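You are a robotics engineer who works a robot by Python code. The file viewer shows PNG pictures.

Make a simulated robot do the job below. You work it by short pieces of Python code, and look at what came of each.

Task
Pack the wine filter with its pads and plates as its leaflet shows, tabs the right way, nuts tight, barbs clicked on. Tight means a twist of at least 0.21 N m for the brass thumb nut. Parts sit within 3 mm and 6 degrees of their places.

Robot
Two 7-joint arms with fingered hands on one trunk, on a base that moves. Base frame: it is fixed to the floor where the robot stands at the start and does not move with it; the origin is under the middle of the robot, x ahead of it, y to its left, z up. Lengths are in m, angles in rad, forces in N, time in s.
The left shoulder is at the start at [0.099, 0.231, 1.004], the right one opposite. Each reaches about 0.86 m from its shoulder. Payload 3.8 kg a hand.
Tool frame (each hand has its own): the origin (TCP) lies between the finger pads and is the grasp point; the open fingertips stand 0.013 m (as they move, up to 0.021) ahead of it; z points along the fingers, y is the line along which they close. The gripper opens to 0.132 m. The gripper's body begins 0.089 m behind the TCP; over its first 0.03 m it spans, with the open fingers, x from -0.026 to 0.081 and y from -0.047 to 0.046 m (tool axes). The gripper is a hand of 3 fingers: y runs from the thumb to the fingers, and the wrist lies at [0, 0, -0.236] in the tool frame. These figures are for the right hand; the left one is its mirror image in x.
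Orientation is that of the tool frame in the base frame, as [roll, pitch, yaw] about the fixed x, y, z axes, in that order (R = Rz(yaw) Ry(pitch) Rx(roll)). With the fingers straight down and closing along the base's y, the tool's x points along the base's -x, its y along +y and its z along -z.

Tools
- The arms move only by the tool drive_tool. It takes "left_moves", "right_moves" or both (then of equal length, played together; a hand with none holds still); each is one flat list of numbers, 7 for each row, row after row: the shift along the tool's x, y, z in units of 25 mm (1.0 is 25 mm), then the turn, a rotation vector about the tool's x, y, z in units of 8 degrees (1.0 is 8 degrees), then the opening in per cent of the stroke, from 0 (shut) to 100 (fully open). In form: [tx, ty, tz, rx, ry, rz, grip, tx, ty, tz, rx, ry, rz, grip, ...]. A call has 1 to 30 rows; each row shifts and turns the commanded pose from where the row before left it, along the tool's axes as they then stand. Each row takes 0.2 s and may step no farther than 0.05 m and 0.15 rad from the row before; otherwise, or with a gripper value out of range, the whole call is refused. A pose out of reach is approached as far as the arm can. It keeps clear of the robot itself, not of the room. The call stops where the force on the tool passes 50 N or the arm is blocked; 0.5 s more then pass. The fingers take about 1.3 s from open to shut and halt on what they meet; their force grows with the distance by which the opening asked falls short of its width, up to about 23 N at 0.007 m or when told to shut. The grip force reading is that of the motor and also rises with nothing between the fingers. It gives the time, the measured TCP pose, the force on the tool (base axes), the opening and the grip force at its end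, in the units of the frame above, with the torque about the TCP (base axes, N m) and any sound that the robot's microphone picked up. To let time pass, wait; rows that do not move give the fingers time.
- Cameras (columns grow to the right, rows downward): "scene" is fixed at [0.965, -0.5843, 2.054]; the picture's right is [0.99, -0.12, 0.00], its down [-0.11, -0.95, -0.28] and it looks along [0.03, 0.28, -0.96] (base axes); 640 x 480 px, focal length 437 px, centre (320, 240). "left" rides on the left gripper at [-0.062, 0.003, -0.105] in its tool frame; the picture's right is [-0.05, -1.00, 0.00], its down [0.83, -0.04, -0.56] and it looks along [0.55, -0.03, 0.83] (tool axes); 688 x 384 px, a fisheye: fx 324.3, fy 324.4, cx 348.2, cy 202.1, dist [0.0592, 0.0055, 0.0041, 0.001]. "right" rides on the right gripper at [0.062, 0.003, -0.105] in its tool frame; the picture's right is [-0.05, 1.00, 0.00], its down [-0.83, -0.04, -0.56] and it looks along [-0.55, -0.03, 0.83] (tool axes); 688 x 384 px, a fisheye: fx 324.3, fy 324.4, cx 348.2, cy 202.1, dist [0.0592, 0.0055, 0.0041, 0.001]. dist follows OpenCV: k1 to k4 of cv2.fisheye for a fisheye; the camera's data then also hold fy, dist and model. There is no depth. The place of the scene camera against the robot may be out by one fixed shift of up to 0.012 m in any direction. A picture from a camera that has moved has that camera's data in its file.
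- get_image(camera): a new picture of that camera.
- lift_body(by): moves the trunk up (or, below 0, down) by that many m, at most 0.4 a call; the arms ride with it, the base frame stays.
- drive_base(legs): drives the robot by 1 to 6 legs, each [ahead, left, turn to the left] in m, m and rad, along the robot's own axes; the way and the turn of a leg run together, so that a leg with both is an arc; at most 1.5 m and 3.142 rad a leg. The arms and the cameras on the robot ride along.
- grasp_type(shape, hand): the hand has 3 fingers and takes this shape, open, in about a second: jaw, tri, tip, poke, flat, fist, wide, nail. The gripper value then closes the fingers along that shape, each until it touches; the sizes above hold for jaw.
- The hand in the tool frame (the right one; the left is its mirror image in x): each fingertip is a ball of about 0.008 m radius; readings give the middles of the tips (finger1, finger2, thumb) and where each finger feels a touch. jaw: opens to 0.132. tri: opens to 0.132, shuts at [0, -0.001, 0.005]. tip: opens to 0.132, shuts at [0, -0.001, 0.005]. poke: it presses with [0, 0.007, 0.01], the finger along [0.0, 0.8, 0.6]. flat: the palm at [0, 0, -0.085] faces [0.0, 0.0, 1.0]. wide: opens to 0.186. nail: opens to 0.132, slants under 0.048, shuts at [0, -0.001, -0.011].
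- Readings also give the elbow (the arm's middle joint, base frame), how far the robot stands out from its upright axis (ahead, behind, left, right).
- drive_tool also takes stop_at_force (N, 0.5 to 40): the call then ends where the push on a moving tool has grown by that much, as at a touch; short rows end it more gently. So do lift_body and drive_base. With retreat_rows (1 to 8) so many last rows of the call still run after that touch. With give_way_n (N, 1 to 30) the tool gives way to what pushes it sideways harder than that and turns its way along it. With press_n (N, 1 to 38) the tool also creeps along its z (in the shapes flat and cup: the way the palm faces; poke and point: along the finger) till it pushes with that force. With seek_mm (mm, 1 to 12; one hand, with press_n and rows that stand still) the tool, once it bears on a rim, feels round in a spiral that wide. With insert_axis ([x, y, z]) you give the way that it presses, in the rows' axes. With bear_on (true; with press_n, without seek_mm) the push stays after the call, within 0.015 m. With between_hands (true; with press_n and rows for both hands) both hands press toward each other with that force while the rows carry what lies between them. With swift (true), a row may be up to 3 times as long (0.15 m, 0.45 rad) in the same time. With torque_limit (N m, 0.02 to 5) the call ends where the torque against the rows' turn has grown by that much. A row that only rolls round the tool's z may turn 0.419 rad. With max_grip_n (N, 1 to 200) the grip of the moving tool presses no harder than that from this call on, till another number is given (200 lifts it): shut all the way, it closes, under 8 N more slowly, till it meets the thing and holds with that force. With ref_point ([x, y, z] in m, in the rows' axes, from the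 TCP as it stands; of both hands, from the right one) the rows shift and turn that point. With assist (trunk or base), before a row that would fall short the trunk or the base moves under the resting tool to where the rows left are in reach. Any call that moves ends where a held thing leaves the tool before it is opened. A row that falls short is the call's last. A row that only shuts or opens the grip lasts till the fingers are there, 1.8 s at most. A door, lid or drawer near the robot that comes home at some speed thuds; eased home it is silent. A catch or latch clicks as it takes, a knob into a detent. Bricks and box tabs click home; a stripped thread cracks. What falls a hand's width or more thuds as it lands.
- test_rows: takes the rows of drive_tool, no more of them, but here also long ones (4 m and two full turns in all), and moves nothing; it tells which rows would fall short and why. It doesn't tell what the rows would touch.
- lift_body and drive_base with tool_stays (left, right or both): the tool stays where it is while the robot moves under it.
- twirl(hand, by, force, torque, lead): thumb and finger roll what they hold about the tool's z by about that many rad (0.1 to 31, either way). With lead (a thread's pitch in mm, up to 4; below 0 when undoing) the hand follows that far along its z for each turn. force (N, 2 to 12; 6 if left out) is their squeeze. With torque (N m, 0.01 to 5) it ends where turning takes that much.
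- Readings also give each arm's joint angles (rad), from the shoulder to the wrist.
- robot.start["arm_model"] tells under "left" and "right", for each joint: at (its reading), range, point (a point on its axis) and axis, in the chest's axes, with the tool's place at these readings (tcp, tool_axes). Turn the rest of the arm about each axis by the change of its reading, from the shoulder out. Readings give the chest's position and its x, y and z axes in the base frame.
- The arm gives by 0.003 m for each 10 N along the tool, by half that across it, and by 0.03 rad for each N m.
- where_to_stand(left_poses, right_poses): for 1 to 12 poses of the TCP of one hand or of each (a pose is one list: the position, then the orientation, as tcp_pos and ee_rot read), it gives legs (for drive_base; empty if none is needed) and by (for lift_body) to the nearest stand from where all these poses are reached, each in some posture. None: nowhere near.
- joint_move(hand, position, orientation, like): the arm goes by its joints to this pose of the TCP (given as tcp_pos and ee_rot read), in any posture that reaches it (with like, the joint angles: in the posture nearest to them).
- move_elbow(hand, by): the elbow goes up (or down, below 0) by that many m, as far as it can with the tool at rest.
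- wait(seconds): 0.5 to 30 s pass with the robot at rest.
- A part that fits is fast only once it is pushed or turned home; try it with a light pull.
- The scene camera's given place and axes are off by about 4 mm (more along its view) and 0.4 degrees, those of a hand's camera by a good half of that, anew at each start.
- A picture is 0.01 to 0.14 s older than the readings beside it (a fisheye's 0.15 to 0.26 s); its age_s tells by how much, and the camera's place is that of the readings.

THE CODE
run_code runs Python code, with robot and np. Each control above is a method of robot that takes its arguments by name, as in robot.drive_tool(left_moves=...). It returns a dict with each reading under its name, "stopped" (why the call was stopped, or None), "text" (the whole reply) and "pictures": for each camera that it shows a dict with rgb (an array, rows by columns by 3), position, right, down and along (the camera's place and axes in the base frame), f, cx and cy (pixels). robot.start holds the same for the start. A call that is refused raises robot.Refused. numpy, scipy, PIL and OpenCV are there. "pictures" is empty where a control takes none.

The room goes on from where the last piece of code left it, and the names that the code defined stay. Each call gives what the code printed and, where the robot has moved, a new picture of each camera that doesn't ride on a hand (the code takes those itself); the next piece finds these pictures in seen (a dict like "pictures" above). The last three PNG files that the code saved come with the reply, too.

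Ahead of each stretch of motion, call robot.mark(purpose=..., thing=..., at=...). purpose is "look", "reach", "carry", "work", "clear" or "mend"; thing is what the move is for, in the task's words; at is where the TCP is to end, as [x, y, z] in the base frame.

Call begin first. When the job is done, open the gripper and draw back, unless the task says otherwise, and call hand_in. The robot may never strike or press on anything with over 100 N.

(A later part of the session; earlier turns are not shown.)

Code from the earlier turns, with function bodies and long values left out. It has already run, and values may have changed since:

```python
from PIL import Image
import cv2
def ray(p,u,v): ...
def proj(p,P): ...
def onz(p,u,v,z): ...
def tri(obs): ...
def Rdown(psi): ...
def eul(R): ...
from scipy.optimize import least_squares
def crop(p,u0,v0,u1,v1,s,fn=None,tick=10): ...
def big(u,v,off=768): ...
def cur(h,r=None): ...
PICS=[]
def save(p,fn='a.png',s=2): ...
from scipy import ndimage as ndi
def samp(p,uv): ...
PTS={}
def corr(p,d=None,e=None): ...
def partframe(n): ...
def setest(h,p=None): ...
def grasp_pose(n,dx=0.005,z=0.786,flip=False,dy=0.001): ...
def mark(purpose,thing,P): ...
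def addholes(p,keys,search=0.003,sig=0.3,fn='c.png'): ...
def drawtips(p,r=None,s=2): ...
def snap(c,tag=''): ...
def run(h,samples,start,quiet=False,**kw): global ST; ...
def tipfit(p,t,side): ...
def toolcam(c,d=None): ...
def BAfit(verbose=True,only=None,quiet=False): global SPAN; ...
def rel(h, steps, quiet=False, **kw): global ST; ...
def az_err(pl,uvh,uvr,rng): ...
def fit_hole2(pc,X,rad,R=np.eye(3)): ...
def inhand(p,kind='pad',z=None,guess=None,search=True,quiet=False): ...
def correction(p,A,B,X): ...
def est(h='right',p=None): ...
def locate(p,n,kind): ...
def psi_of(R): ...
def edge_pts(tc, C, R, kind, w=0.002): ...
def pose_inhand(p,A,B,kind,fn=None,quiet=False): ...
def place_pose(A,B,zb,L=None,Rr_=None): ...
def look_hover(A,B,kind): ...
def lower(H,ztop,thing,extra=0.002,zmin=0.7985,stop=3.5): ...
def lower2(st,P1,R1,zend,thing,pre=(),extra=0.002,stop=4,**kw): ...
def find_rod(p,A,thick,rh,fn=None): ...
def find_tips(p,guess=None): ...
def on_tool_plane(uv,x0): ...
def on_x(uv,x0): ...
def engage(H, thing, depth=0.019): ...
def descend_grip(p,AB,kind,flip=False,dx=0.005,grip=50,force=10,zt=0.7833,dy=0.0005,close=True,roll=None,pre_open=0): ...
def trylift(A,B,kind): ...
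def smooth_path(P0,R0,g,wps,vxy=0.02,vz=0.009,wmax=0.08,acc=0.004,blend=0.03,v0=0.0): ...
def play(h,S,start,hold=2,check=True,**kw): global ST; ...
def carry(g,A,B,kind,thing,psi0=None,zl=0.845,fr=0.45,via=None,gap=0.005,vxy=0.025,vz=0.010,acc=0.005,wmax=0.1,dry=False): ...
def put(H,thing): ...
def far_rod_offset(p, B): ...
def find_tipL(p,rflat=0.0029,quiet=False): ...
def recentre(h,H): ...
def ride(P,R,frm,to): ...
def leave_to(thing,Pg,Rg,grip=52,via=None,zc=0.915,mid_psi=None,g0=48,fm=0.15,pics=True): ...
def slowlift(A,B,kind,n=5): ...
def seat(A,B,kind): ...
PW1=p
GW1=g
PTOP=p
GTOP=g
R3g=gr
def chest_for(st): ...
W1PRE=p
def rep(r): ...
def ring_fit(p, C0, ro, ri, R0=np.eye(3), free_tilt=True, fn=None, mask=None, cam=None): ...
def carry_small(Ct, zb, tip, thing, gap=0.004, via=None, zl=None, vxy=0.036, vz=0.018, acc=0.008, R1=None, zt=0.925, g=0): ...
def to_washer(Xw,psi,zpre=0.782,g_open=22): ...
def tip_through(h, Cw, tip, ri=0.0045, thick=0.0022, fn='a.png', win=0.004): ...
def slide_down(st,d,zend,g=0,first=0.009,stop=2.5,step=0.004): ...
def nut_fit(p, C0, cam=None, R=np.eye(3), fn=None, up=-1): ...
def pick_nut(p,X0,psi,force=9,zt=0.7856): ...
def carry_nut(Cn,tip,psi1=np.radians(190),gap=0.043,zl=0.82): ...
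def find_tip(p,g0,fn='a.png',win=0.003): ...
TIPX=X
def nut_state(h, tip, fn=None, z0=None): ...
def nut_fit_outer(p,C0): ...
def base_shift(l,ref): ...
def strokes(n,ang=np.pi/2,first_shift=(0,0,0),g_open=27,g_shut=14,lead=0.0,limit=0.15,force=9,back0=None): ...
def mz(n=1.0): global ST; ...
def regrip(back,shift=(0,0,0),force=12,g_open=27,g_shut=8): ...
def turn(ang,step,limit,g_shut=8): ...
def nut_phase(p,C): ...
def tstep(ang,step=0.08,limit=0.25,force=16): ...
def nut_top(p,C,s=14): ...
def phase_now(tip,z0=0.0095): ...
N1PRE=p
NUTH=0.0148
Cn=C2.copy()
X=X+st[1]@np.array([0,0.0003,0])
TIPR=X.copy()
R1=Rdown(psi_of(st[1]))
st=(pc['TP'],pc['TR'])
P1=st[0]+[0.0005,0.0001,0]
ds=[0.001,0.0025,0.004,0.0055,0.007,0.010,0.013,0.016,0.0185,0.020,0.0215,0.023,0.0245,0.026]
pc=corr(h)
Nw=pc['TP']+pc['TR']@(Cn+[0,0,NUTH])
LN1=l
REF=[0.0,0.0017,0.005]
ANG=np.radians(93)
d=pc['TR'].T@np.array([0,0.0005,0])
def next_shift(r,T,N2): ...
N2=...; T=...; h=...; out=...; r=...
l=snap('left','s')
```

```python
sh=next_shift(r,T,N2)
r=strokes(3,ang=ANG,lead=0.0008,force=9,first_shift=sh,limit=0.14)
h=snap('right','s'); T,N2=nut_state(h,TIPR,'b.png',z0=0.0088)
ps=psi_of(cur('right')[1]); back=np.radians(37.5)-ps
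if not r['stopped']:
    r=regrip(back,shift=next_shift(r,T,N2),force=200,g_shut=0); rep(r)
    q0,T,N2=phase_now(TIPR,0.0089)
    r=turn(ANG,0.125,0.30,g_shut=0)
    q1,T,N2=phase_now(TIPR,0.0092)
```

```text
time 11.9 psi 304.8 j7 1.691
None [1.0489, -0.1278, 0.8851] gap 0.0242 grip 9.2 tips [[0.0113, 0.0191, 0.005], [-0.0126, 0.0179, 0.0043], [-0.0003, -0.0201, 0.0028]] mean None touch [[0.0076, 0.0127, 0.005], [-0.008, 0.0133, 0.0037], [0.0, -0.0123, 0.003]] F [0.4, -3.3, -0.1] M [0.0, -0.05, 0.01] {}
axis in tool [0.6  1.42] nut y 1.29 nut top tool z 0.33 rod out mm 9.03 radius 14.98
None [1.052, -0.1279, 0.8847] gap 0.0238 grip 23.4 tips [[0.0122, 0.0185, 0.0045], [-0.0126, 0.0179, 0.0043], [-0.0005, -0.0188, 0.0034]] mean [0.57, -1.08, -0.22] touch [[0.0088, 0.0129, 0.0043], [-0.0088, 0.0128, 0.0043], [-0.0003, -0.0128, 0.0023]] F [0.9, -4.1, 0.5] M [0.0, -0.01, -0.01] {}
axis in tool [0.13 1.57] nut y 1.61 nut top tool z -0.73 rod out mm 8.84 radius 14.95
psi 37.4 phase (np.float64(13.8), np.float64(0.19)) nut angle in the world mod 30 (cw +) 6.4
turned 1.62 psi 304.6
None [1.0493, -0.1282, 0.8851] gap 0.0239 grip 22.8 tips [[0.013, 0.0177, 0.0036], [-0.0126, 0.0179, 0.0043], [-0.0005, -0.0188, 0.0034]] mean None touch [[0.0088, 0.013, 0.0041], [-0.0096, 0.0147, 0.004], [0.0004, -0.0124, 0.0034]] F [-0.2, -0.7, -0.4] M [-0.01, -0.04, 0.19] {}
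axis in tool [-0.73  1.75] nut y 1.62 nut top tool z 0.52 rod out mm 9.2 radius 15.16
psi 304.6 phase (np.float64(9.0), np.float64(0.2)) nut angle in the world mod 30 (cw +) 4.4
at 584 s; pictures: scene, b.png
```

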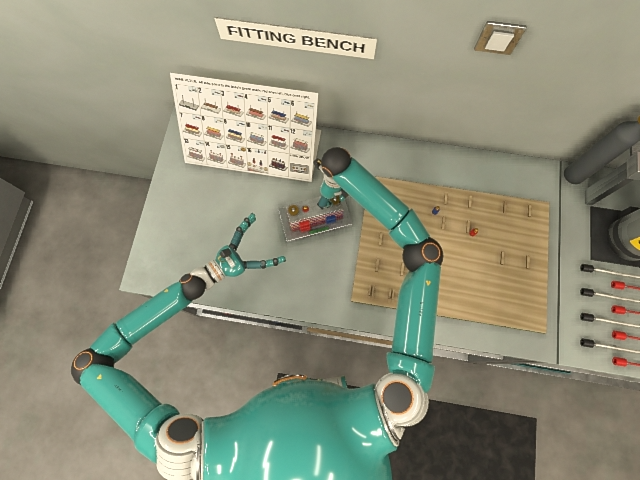

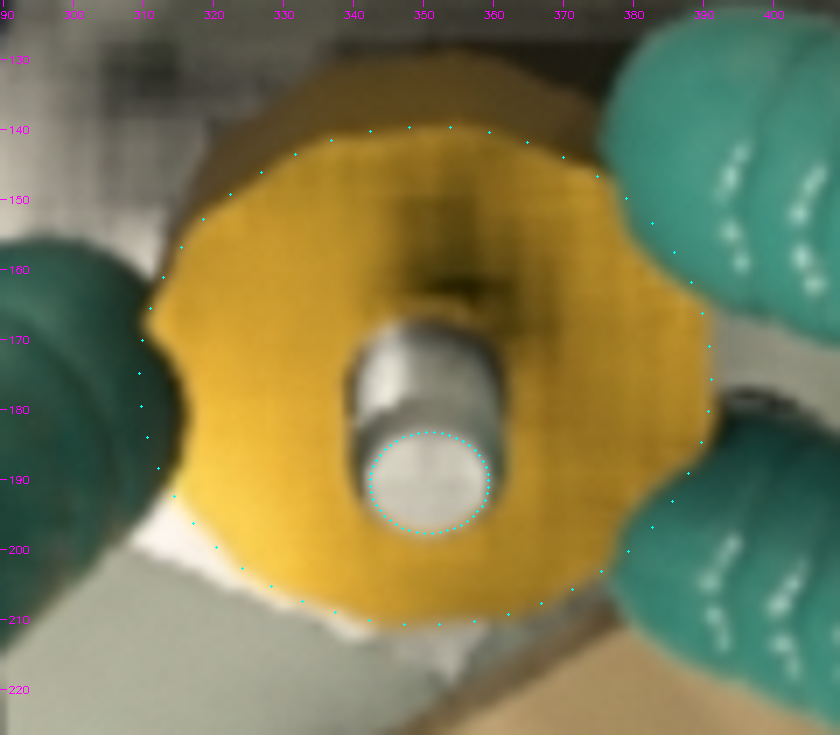

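```python
r=regrip(np.radians(75),shift=(-0.0003,0,0.001),force=200,g_shut=0); rep(r)
if r['right_grasp_force']<19: r=rel('right',[(0,0,0,0)]*2,quiet=True); rep(r)
q0,T,N2=phase_now(TIPR,0.0092)
r=turn(np.radians(62),0.08,0.33,g_shut=0)
q1,T,N2=phase_now(TIPR,0.0094); l=snap('left','s'); base_shift(l,LN1); print(r['text'][-150:])
```

```text
None [1.0511, -0.1285, 0.8845] gap 0.0247 grip 22.7 tips [[0.0126, 0.0184, 0.0041], [-0.0126, 0.0179, 0.0043], [-0.0005, -0.0188, 0.0034]] mean [-0.12, -0.59, -0.04] touch [[0.0074, 0.0142, 0.0039], [-0.0079, 0.015, 0.0043], [-0.001, -0.0128, 0.0038]] F [-0.2, -2.2, 0.3] M [0.05, 0.03, -0.05] {}
axis in tool [-0.69  1.42] nut y 0.96 nut top tool z -0.52 rod out mm 9.04 radius 15.22
psi 19.5 phase (np.float64(-6.6), np.float64(0.08)) nut angle in the world mod 30 (cw +) 3.9
turned 1.069 psi 318.2
None [1.0498, -0.128, 0.8842] gap 0.0236 grip 22.9 tips [[0.012, 0.0168, 0.004], [-0.0125, 0.0188, 0.0045], [-0.0005, -0.0188, 0.0034]] mean None touch [[0.0093, 0.0138, 0.0032], [-0.0089, 0.0133, 0.0051], [0.0011, -0.0135, 0.0035]] F [-2.8, 1.6, 0.3] M [0.0, 0.01, 0.27] {}
axis in tool [-1.67  1.84] nut y 1.72 nut top tool z -0.08 rod out mm 9.33 radius 15.14
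psi 318.2 phase (np.float64(4.9), np.float64(0.19)) nut angle in the world mod 30 (cw +) 16.7
{'leaflet': array([0.1, 0.1], dtype=float32), 'baseFL': array([ 0.2, -0.1], dtype=float32), 'baseFR': array([-0.3, -0.2], dtype=float32), 'tabs': array([-0.1, -0.1], dtype=float32), 'board': array([-0.1,  0. ], dtype=float32)}
533, 0.437]
chest position: [0.8874, -0.7344, 1.0641]
chest axes: [[-0.0626, 0.8825, -0.4661], [-0.9975, -0.0708, -0.0003], [-0.0332, 0.4649, 0.8847]]
at 591 s; pictures: scene
```

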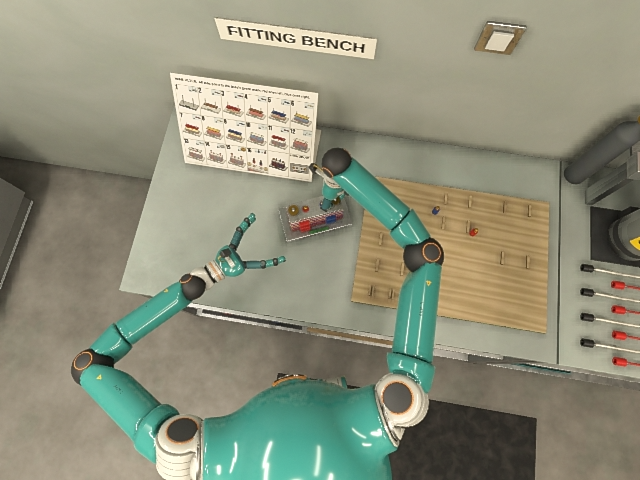

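```python
r=rel('right',[(-0.0002,0,0,0,0,0.07,0)]*3,ref_point=REF,torque_limit=0.3,quiet=True); rep(r)
q1,T,N2=phase_now(TIPR,0.0094)
Image.fromarray(np.hstack([nut_top(x,N2) for x in (q0,[y for y in PICS if y['tag']=='ph'][-2],q1)])).save('a.png')
```

```text
None [1.05, -0.1278, 0.8841] gap 0.0237 grip 23.2 tips [[0.012, 0.0168, 0.004], [-0.0125, 0.0188, 0.0045], [-0.0005, -0.0188, 0.0034]] mean None touch [[0.0091, 0.0132, 0.0045], [-0.0093, 0.0141, 0.0053], [0.0018, -0.0132, 0.0029]] F [-1.7, 3.3, 0.3] M [0.03, -0.03, 0.25] {}
axis in tool [-1.15  1.93] nut y 1.84 nut top tool z -0.37 rod out mm 9.49 radius 15.14
psi 305.7 phase (np.float64(5.0), np.float64(0.23)) nut angle in the world mod 30 (cw +) 29.3
at 592 s; pictures: scene, a.png
```

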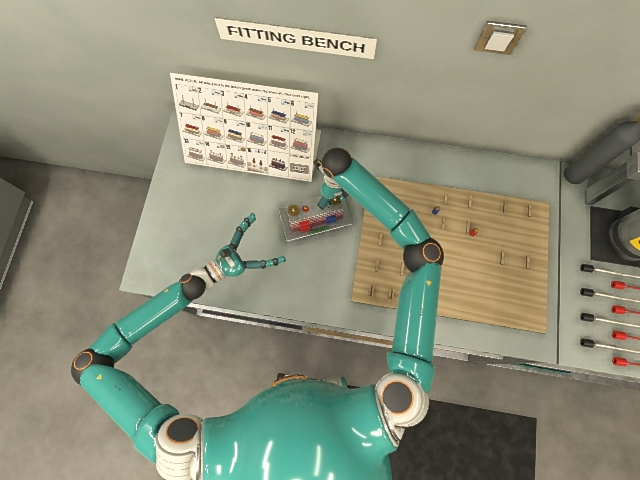

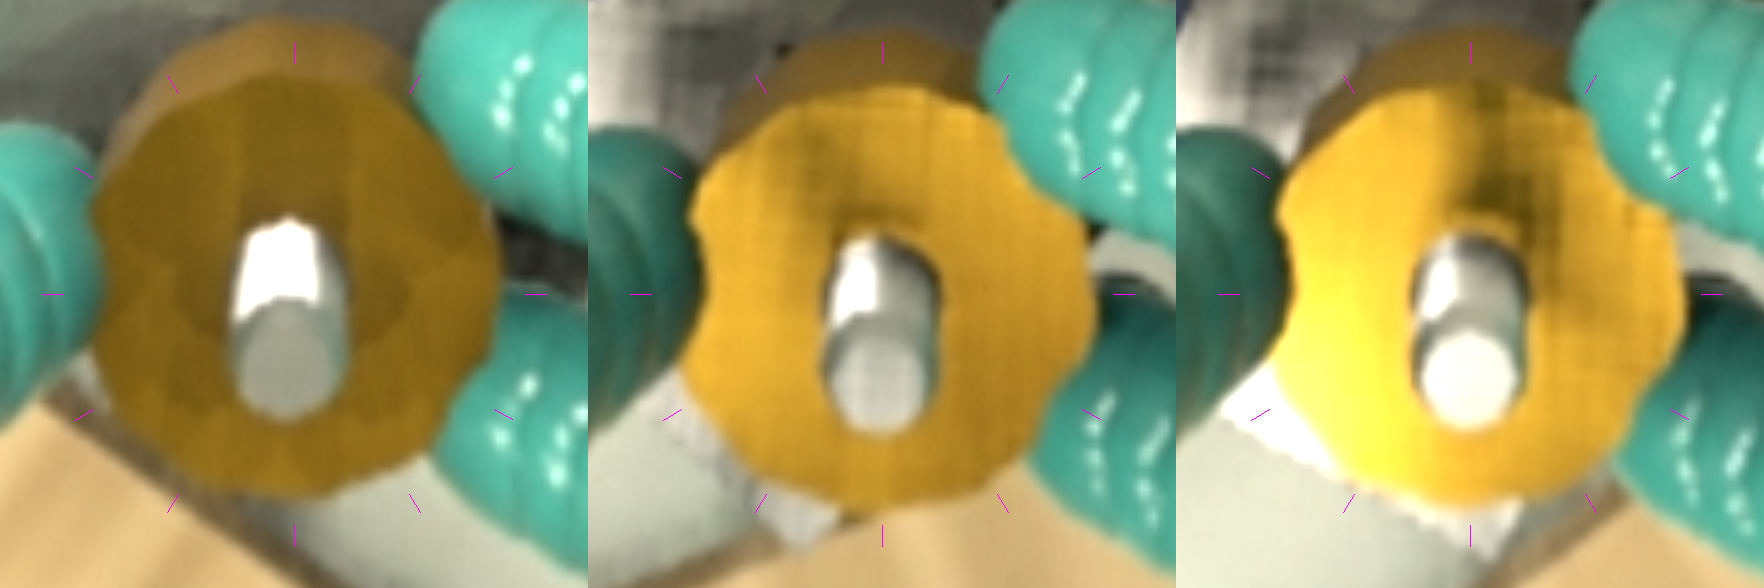

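```python
r=regrip(np.radians(42),shift=(-0.0003,0.0002,0),force=200,g_shut=0); rep(r)
if r['right_grasp_force']<19: r=rel('right',[(0,0,0,0)]*2,quiet=True); rep(r)
q0,T,N2=phase_now(TIPR,0.0094)
r=turn(np.radians(32),0.08,0.42,g_shut=0)
q1,T,N2=phase_now(TIPR,0.0095); l=snap('left','s'); base_shift(l,LN1); print(r['text'][-150:])
```

```text
None [1.0507, -0.1295, 0.8846] gap 0.0231 grip 23.3 tips [[0.0121, 0.0178, 0.0046], [-0.0122, 0.0173, 0.0054], [-0.0005, -0.0188, 0.0034]] mean [0.33, 1.23, 0.12] touch [[0.0086, 0.0131, 0.0049], [-0.0081, 0.0123, 0.0049], [0.0002, -0.0131, 0.0032]] F [0.0, 2.0, 1.1] M [0.06, 0.02, -0.07] {}
axis in tool [0.45 1.65] nut y 1.67 nut top tool z 0.5 rod out mm 9.53 radius 15.16
psi 347.4 phase (np.float64(-14.3), np.float64(0.21)) nut angle in the world mod 30 (cw +) 28.3
turned 0.546 psi 316.1
None [1.051, -0.1286, 0.8837] gap 0.0228 grip 23.1 tips [[0.0114, 0.0168, 0.0042], [-0.0124, 0.0175, 0.0046], [-0.0005, -0.0188, 0.0034]] mean None touch [[0.008, 0.0137, 0.0037], [-0.0087, 0.0147, 0.0042], [0.0005, -0.0126, 0.0028]] F [-1.1, 4.5, 3.2] M [0.04, -0.01, 0.31] {}
axis in tool [0.19 1.7 ] nut y 1.83 nut top tool z -0.71 rod out mm 8.99 radius 15.15
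psi 316.1 phase (np.float64(4.1), np.float64(0.11)) nut angle in the world mod 30 (cw +) 18.0
{'leaflet': array([0. , 0.2], dtype=float32), 'baseFL': array([-0.1,  0.1], dtype=float32), 'baseFR': array([-0.3,  0.1], dtype=float32), 'tabs': array([-0.1,  0.1], dtype=float32), 'board': array([-0.1,  0.1], dtype=float32)}
0.533, 0.437]
chest position: [0.8878, -0.733, 1.0653]
chest axes: [[-0.0627, 0.8832, -0.4647], [-0.9975, -0.0708, -0.0001], [-0.033, 0.4636, 0.8855]]
at 599 s; pictures: scene
```

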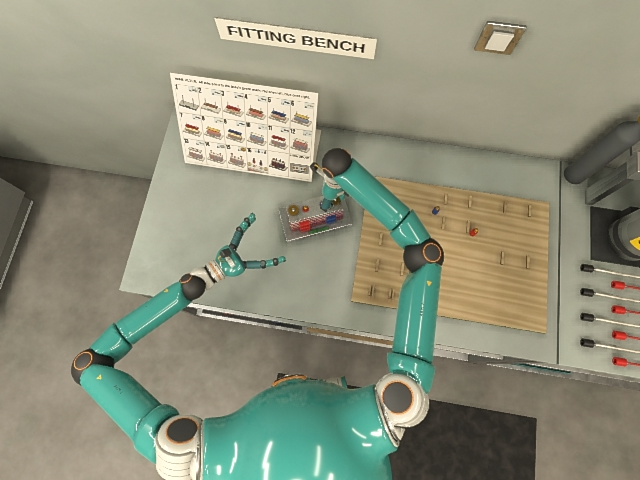

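```python
cg=corr(GW1); c4=corr(PW1); ct=corr(GTOP); cp=corr(PTOP)
def draw_barb(p,X,rb=0.009,hb=0.022,rn=0.0045,ht=0.0425,z0=0.769,half=55,s=6,cam=None,axis=np.array([0,0,1.])):
    pc=corr(p) if cam is None else cam; ang=np.linspace(0,2*np.pi,36,endpoint=False); D=np.stack([np.cos(ang),np.sin(ang),0*ang],1); B=np.r_[X[:2],z0]
    u,v=proj(pc,B+axis*0.02); u0,v0=int(u)-half,int(v)-half; im=crop(p,u0,v0,u0+2*half,v0+2*half,s,tick=10)
    for Q,col in ((B+D*rb,(255,255,0)),(B+axis*hb+D*rb,(0,255,255)),(B+axis*ht+D*0.0035,(0,255,0))):
        for q in proj(pc,Q): cv2.circle(im,(int((q[0]-u0+.5)*s),int((q[1]-v0+.5)*s)),1,col,-1)
    return im
Xb=np.array([1.3637,-0.1643]); Xr=np.array([1.4665,-0.2485])
Image.fromarray(np.vstack([np.hstack([draw_barb(GW1,Xb),draw_barb(PTOP,Xb)]),np.hstack([draw_barb(N1PRE,Xr),draw_barb(W1PRE,Xr)])])).save('a.png')
cn=corr(N1PRE)
print([np.round((onz(cn,*big(u,v,0),0.777)[:2]-Xr)*1000,1) for u,v in ((576,391),(575,413),(717,392),(716,413))])
print(tri([(cn,*big(566,528,0)),(corr(W1PRE),*big(877,744,0)),(corr(R3g),*big(124,614,0))]))
```

```text
[array([-20.2,   4.7]), array([-13.4,   1.7]), array([-9.3, 41.9]), array([-2.6, 39.9])]
(array([ 1.4655, -0.2487,  0.8112]), array([0.0009, 0.0004, 0.0006]))
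at 599 s; pictures: a.png
```

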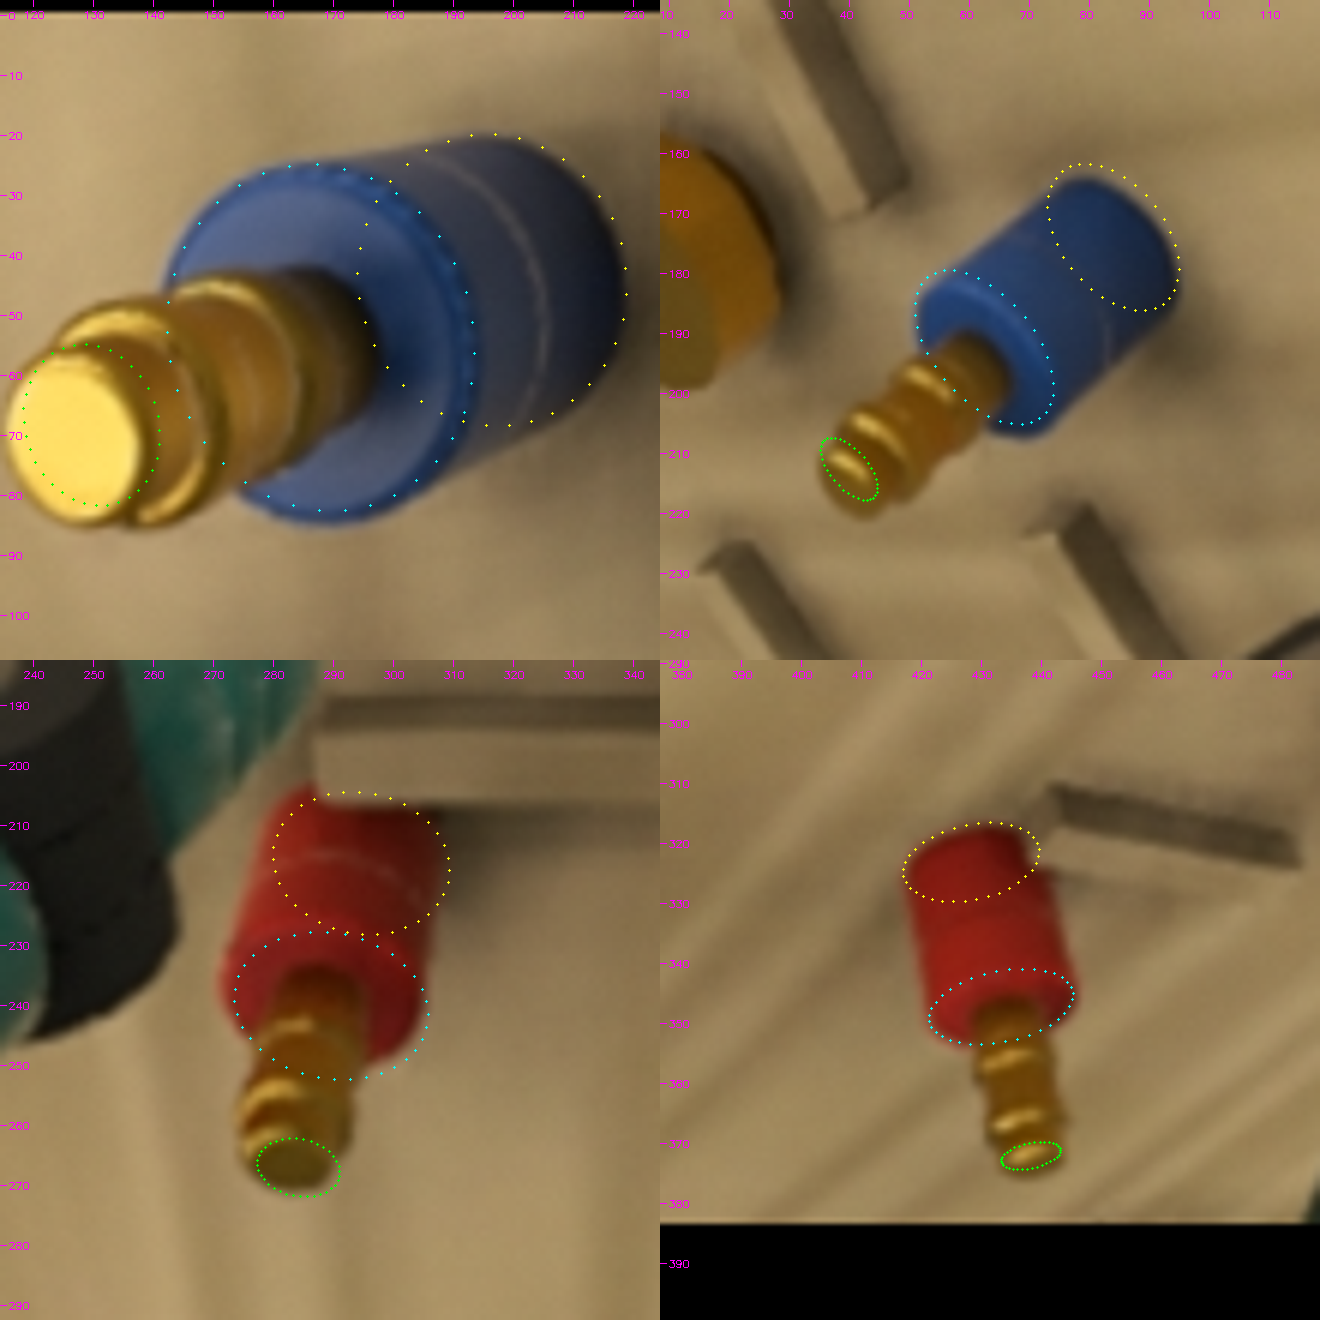

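```python
P0,R0=est(p=q1)
mark('clear','thumb nut',[P0[0],P0[1],0.92])
r=rel('right',[(0,0,0,28)],quiet=True,max_grip_n=9)
Xr=np.array([1.4658,-0.2486]); Rb_=Rdown(np.radians(-40)); Pn=np.r_[Xr,0.832]-Rb_[:,1]*0.002
wps=[(np.r_[P0[:2],0.93],R0,28)]
for f,z in ((0.25,0.92),(0.9,0.856)):
    Q=P0+(Pn-P0)*f; Q[2]=z; wps.append((Q,Rb_,26))
wps.append((Pn,Rb_,24))
S=smooth_path(P0,R0,28,wps,vxy=0.042,vz=0.03,wmax=0.145,acc=0.012,blend=0.018)
mark('reach','red barb',np.r_[Xr,0.789])
r=play('right',S,(P0,R0)); rep(r)
p=snap('right','rbpre'); save(p,'a.png'); l=snap('left','L'); crop(l,240,30,420,190,6,'c.png',tick=0)
Image.fromarray(draw_barb(p,Xr,half=45,s=10)).save('b.png')
```

```text
18 rows None [1.4629, -0.2529, 0.8325] 0.0305 0.2 [0.34, -0.28, -0.25] [1.274, 1.721, -0.942, 1.225, 1.785, -1.442, 0.653]
None [1.4629, -0.2529, 0.8325] gap 0.0305 grip 0.2 tips [[0.0127, 0.0242, 0.0063], [-0.0116, 0.023, 0.006], [-0.0005, -0.0262, 0.0043]] mean [0.34, -0.28, -0.25] touch None F [-0.1, 0.5, -0.3] M [0.02, -0.03, 0.01] {}
at 605 s; pictures: scene, a.png, c.png, b.png
```

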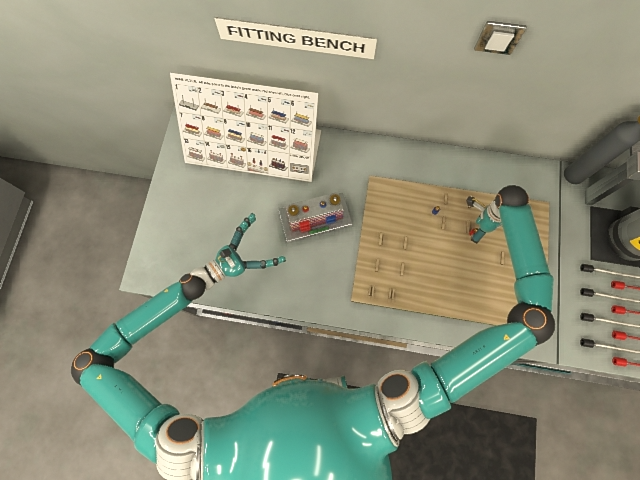

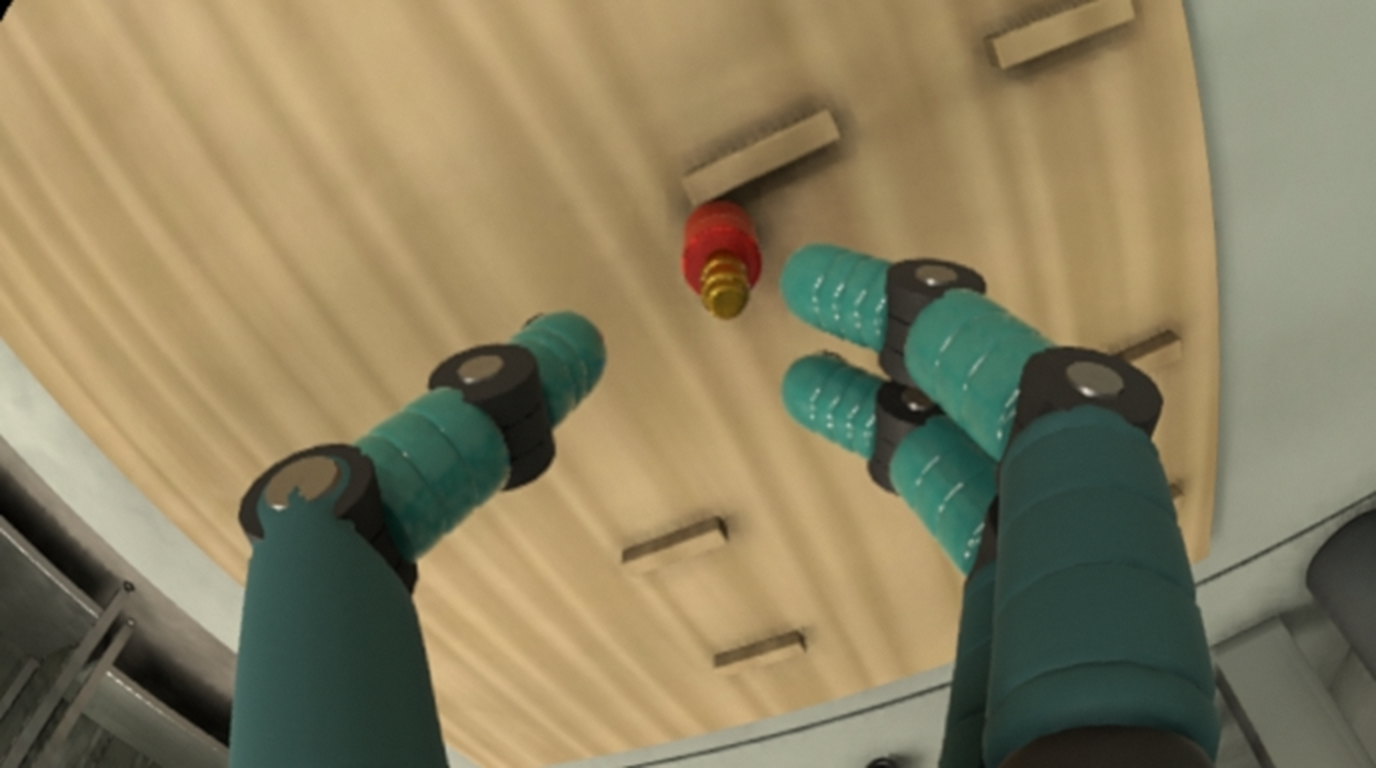

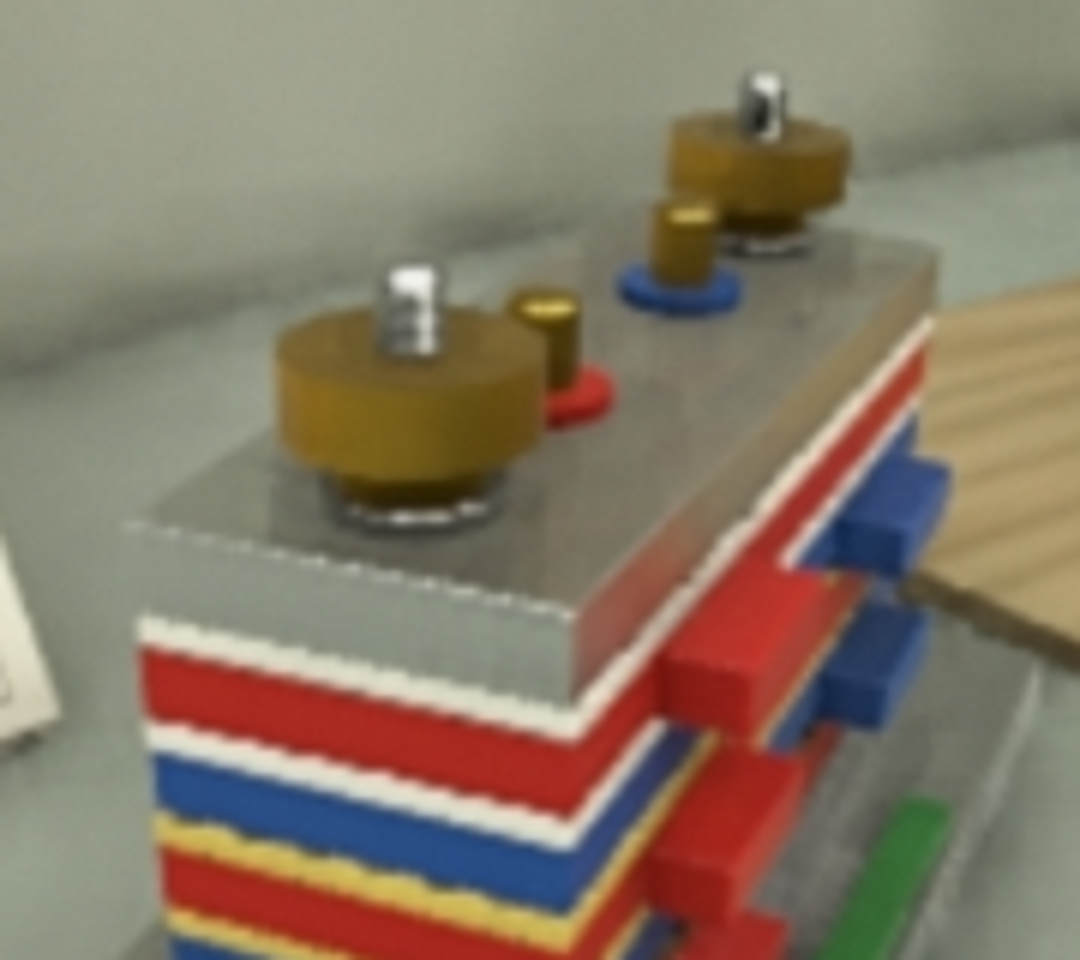

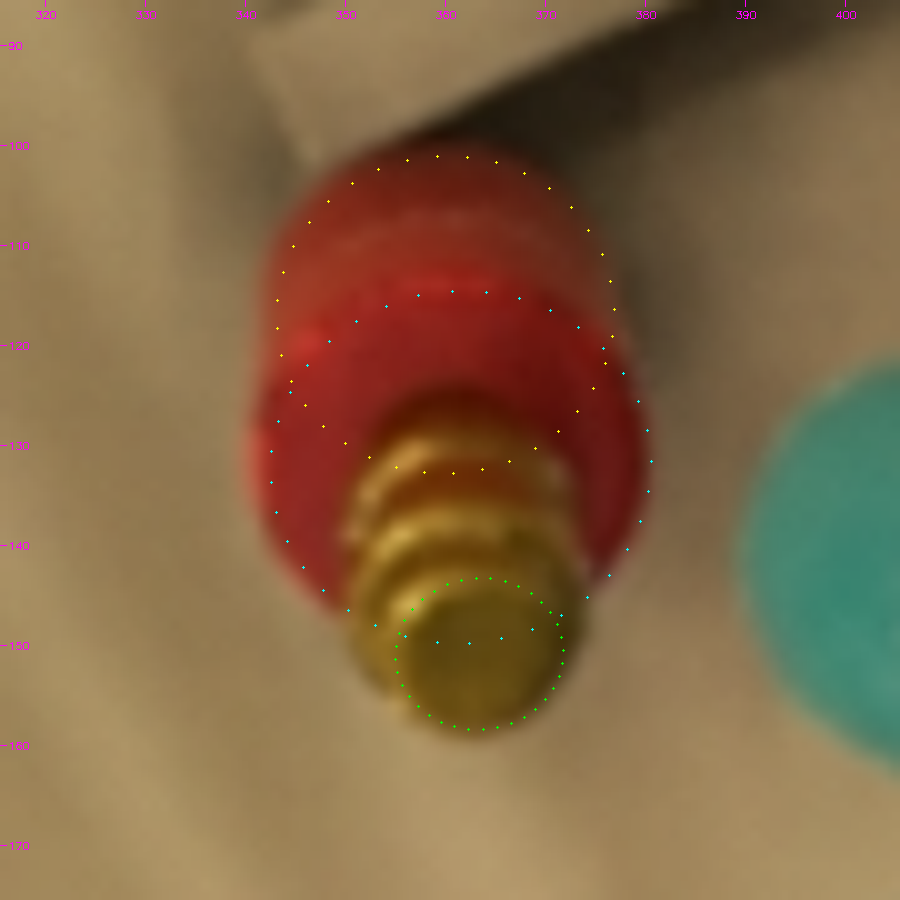

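```python
def barb_fit(p,C0,z_bot,cam=None,fn=None,col='red',tilt=False):
    # silhouette fit of the barb (body r 9.4, h 22; nozzle tip at 42.7); C0 xy, z_bot = bottom height; up = +z in world, -z in the tool frame
    tc=dict(toolcam('right') if cam is None else cam); tc['rgb']=p['rgb']; up=np.array([0,0,-1. if cam is None else 1.]); c=tc['position']
    rgb=p['rgb'].astype(float); teal=ndi.binary_dilation((rgb[...,1]>rgb[...,0]*1.35+5)&(rgb[...,1]>rgb[...,2]),iterations=2)
    B=np.r_[C0[:2],z_bot]; ang=np.linspace(0,2*np.pi,72,endpoint=False); D=np.stack([np.cos(ang),np.sin(ang),0*ang],1); ax=up.copy()
    for w in (0.002,0.001,0.0007):
        tow=c-B; tow[2]=0; tow/=np.linalg.norm(tow); E=[]
        for hh,rad,sel in ((0.0003,0.0094,D@tow>0.15),(0.0217,0.0094,(D@tow<0.1)&(D@tow>-0.55)),(0.0425,0.0036,D@tow<-0.35)):
            for d in D[sel]:
                tt=np.arange(-w,w+1e-9,0.00004); uv=proj(tc,B+ax*hh+np.outer(rad+tt,d))
                if teal[uv[:,1].round().astype(int),uv[:,0].round().astype(int)].any(): continue
                s=ndi.gaussian_filter1d(samp(tc,uv),3,axis=0); g=np.linalg.norm(np.gradient(s,axis=0),axis=1); j=g[3:-3].argmax()+3
                if g[j]>0.2 and 3<j<len(g)-4: E.append((uv[j],hh,rad))
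        Dr=np.array([ray(tc,*e[0]) for e in E]); HH=np.array([e[1] for e in E]); RA=np.array([e[2] for e in E])
        def f(x):
            Cc=B+np.r_[x[:2],0]+np.outer(HH,ax+np.r_[x[2:4],0]); Y=c+Dr*((Cc[:,2]-c[2])/Dr[:,2])[:,None]
            return np.r_[(np.linalg.norm(Y-Cc,axis=1)-RA)/0.00015,(ax[:2]+x[2:4])/(0.03 if tilt else 0.0005)]
        s=least_squares(f,np.zeros(4),loss='soft_l1',x_scale=[0.001,0.001,0.01,0.01]); B[:2]+=s.x[:2]; ax[:2]+=s.x[2:4]
    print('barb bottom',np.round(B*1000,2),'axis',np.round(ax,3),'n',len(E),'res',round(float(np.median(np.abs(s.fun))),2))
    if fn:
        u,v=proj(tc,B+ax*0.02); u0,v0=int(u)-55,int(v)-60; im=crop(p,u0,v0,u0+110,v0+125,7)
        for hh,rad in ((0,0.0094),(0.022,0.0094),(0.0425,0.0036)):
            for q in proj(tc,B+ax*hh+D*rad): cv2.circle(im,(int((q[0]-u0+.5)*7),int((q[1]-v0+.5)*7)),1,(0,255,255),-1)
        Image.fromarray(im).save(fn)
    return B,ax
def pick_barb(p,X0,psi,zt=0.7888,force=10):
    pc=corr(p); B,_=barb_fit(p,X0,0.769,cam=pc); R=Rdown(psi); st=(pc['TP'],pc['TR']); P=B-R[:,1]*0.0022; P[2]=zt; S=[]
    for f in (0.08,0.2,0.36,0.52,0.68,0.84,0.95,1,1):
        Q=st[0]+(P-st[0])*min(f*3,1); Q[2]=st[0][2]+(P[2]-st[0][2])*f; S.append((Q,R,24 if f<0.6 else 19))
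    r=run('right',S,st,stop_at_force=2.5,quiet=True); rep(r)
    q=snap('right','bpre2'); zb=corr(q)['TP'][2]-0.769; B,_=barb_fit(q,[0,0.0022],zb,fn='b.png')
    if r['stopped'] or abs(B[0])>0.003 or abs(B[1]-0.0022)>0.003: return r,q,B,None
    r=rel('right',[(B[0],B[1]-0.0022,0,19),(0,0,0,0)],max_grip_n=force,quiet=True)
    for k in range(3):
        if r['right_grasp_force']<0.8*force: r=rel('right',[(0,0,0,0)]*2,quiet=True)
    rep(r); g=snap('right','bgrip'); zb=corr(g)['TP'][2]-0.769; B,ax=barb_fit(g,[0,0.0025],zb,fn='a.png',tilt=True)
    return r,g,B,ax
r,g,Bb,ax=pick_barb(p,Xr,np.radians(-40))
```

```text
barb bottom [1465.26 -248.77  769.  ] axis [ 0.012 -0.     1.   ] n 76 res 0.83
None [1.4661, -0.2506, 0.7895] gap 0.0262 grip 0.1 tips [[0.0114, 0.0205, 0.0054], [-0.0123, 0.0208, 0.005], [0.0004, -0.0203, 0.004]] mean None touch None F [0.4, 0.2, -1.3] M [-0.02, -0.02, 0.03] {}
barb bottom [ 1.44  2.   20.3 ] axis [-0.013  0.    -1.   ] n 75 res 0.95
None [1.4646, -0.2496, 0.7895] gap 0.0118 grip 6.8 tips [[0.0118, 0.0119, 0.005], [-0.012, 0.0134, 0.0048], [0.0003, -0.014, 0.0033]] mean [0.37, -0.19, 0.02] touch [[0.0077, 0.0091, 0.0059], [-0.0085, 0.0094, 0.0046], [-0.0001, -0.0079, 0.0042]] F [0.7, 0.0, 0.7] M [0.01, -0.03, -0.02] {}
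barb bottom [-0.23  1.94 20.45] axis [-0.05   0.025 -1.   ] n 52 res 0.72
at 611 s; pictures: scene, b.png, a.png
```

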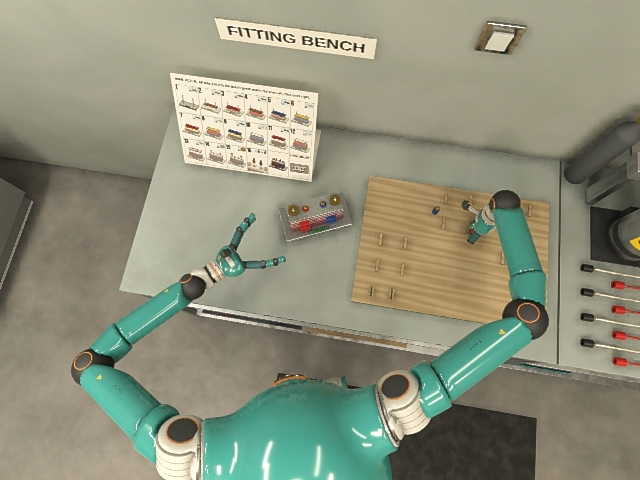

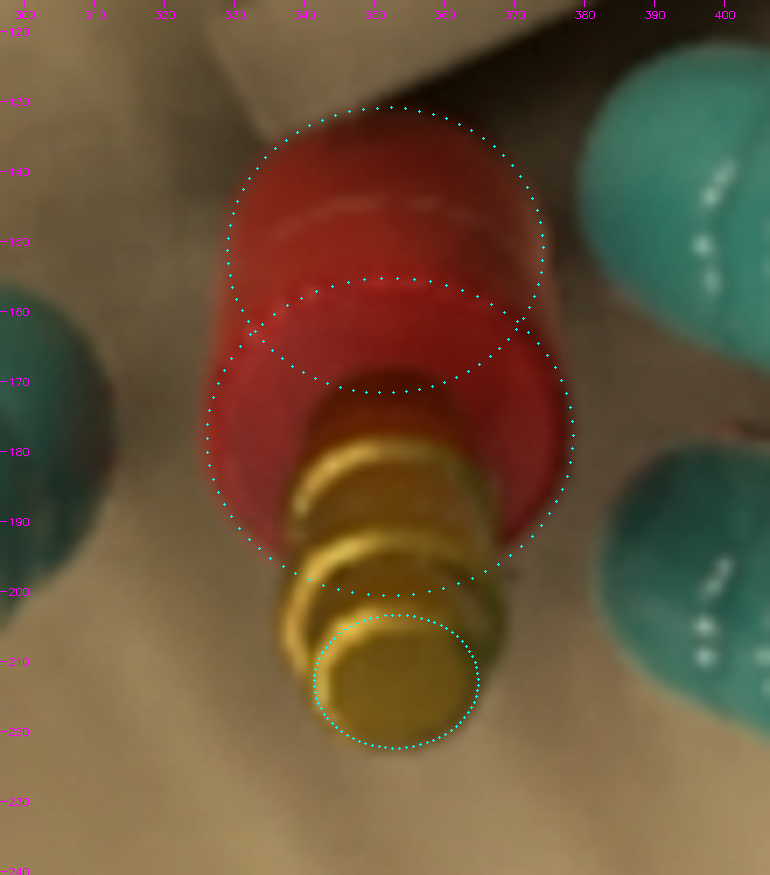

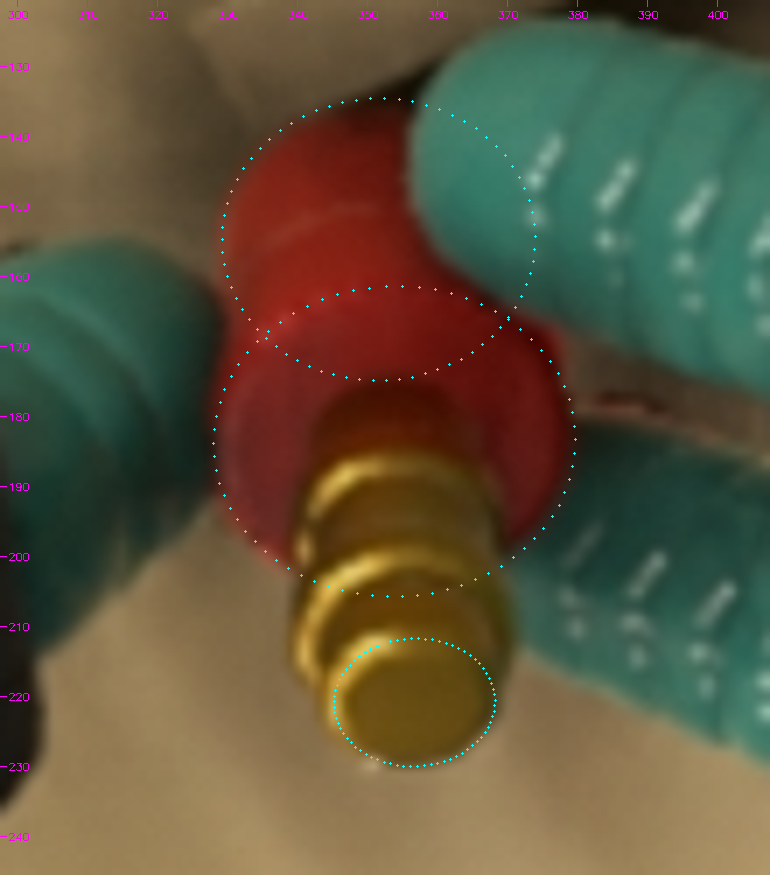

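```python
q=[x for x in PICS if x['tag']=='bpre2'][-1]; B0,ax0=barb_fit(q,[0.0014,0.002],0.0203,tilt=True); BIAS=ax0[:2].copy()
Pl=(TIPX+TIPR)/2; e=(TIPR-TIPX)/np.linalg.norm(TIPR-TIPX); ZP=0.8802
PTS['portL']=np.r_[(Pl-0.026*e)[:2],ZP]; PTS['portR']=np.r_[(Pl+0.026*e)[:2],ZP]; print(PTS['portL'],PTS['portR'],np.degrees(np.arctan2(e[1],e[0])))
def carry_barb(Bb,port,thing,zl=0.835,gap=0.03,via=None):
    P0,R0=est(); R1=Rdown(np.radians(8.44)); Pp=port-R1@Bb+[0,0,gap]; ps0=psi_of(R0); ps1=psi_of(R1)
    wps=[(np.r_[P0[:2],zl],R0,0)]
    for f,z in (via or ((0.25,0.872),(0.65,0.932),(0.96,Pp[2]+0.008))):
        Q=P0+(Pp-P0)*f; Q[2]=z; wps.append((Q,Rdown(ps0+(ps1-ps0)*min(f/0.8,1)),0))
    wps.append((Pp,R1,0))
    S=smooth_path(P0,R0,0,wps,vxy=0.032,vz=0.014,acc=0.007,wmax=0.12,blend=0.02); print(len(S))
    mark('carry',thing,port+[0,0,0.009])
    return play('right',S,(P0,R0),hold=2)
r=carry_barb(Bb,PTS['portL'],'red barb',gap=0.034); rep(r)
h=snap('right','bhover'); l=snap('left','bhover')
B2,ax2=barb_fit(h,Bb,Bb[2],fn='a.png',tilt=True); crop(h,290,60,410,190,7,'b.png'); crop(l,280,0,400,110,8,'c.png')
```

```text
barb bottom [ 1.53  1.91 20.3 ] axis [-0.018  0.005 -1.   ] n 76 res 0.67
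[ 0.9645 -0.1406  0.8802] [ 1.016  -0.1332  0.8802] 8.135841007464649
24
26 rows None [0.9634, -0.1434, 0.9346] 0.0118 7.0 [-0.64, 0.07, -0.18] [2.023, 0.757, -1.089, 1.112, 1.534, -1.799, 0.724]
None [0.9634, -0.1434, 0.9346] gap 0.0118 grip 7.0 tips [[0.0118, 0.0119, 0.005], [-0.012, 0.0132, 0.0055], [0.0003, -0.014, 0.0033]] mean [-0.64, 0.07, -0.18] touch [[0.0056, 0.0081, 0.0047], [-0.0078, 0.0093, 0.0054], [-0.0004, -0.0074, 0.0042]] F [0.2, -0.7, 0.3] M [0.02, 0.02, -0.03] {}
barb bottom [-0.67  2.24 20.45] axis [-0.03   0.009 -1.   ] n 51 res 1.1
at 616 s; pictures: scene, a.png, b.png, c.png
```

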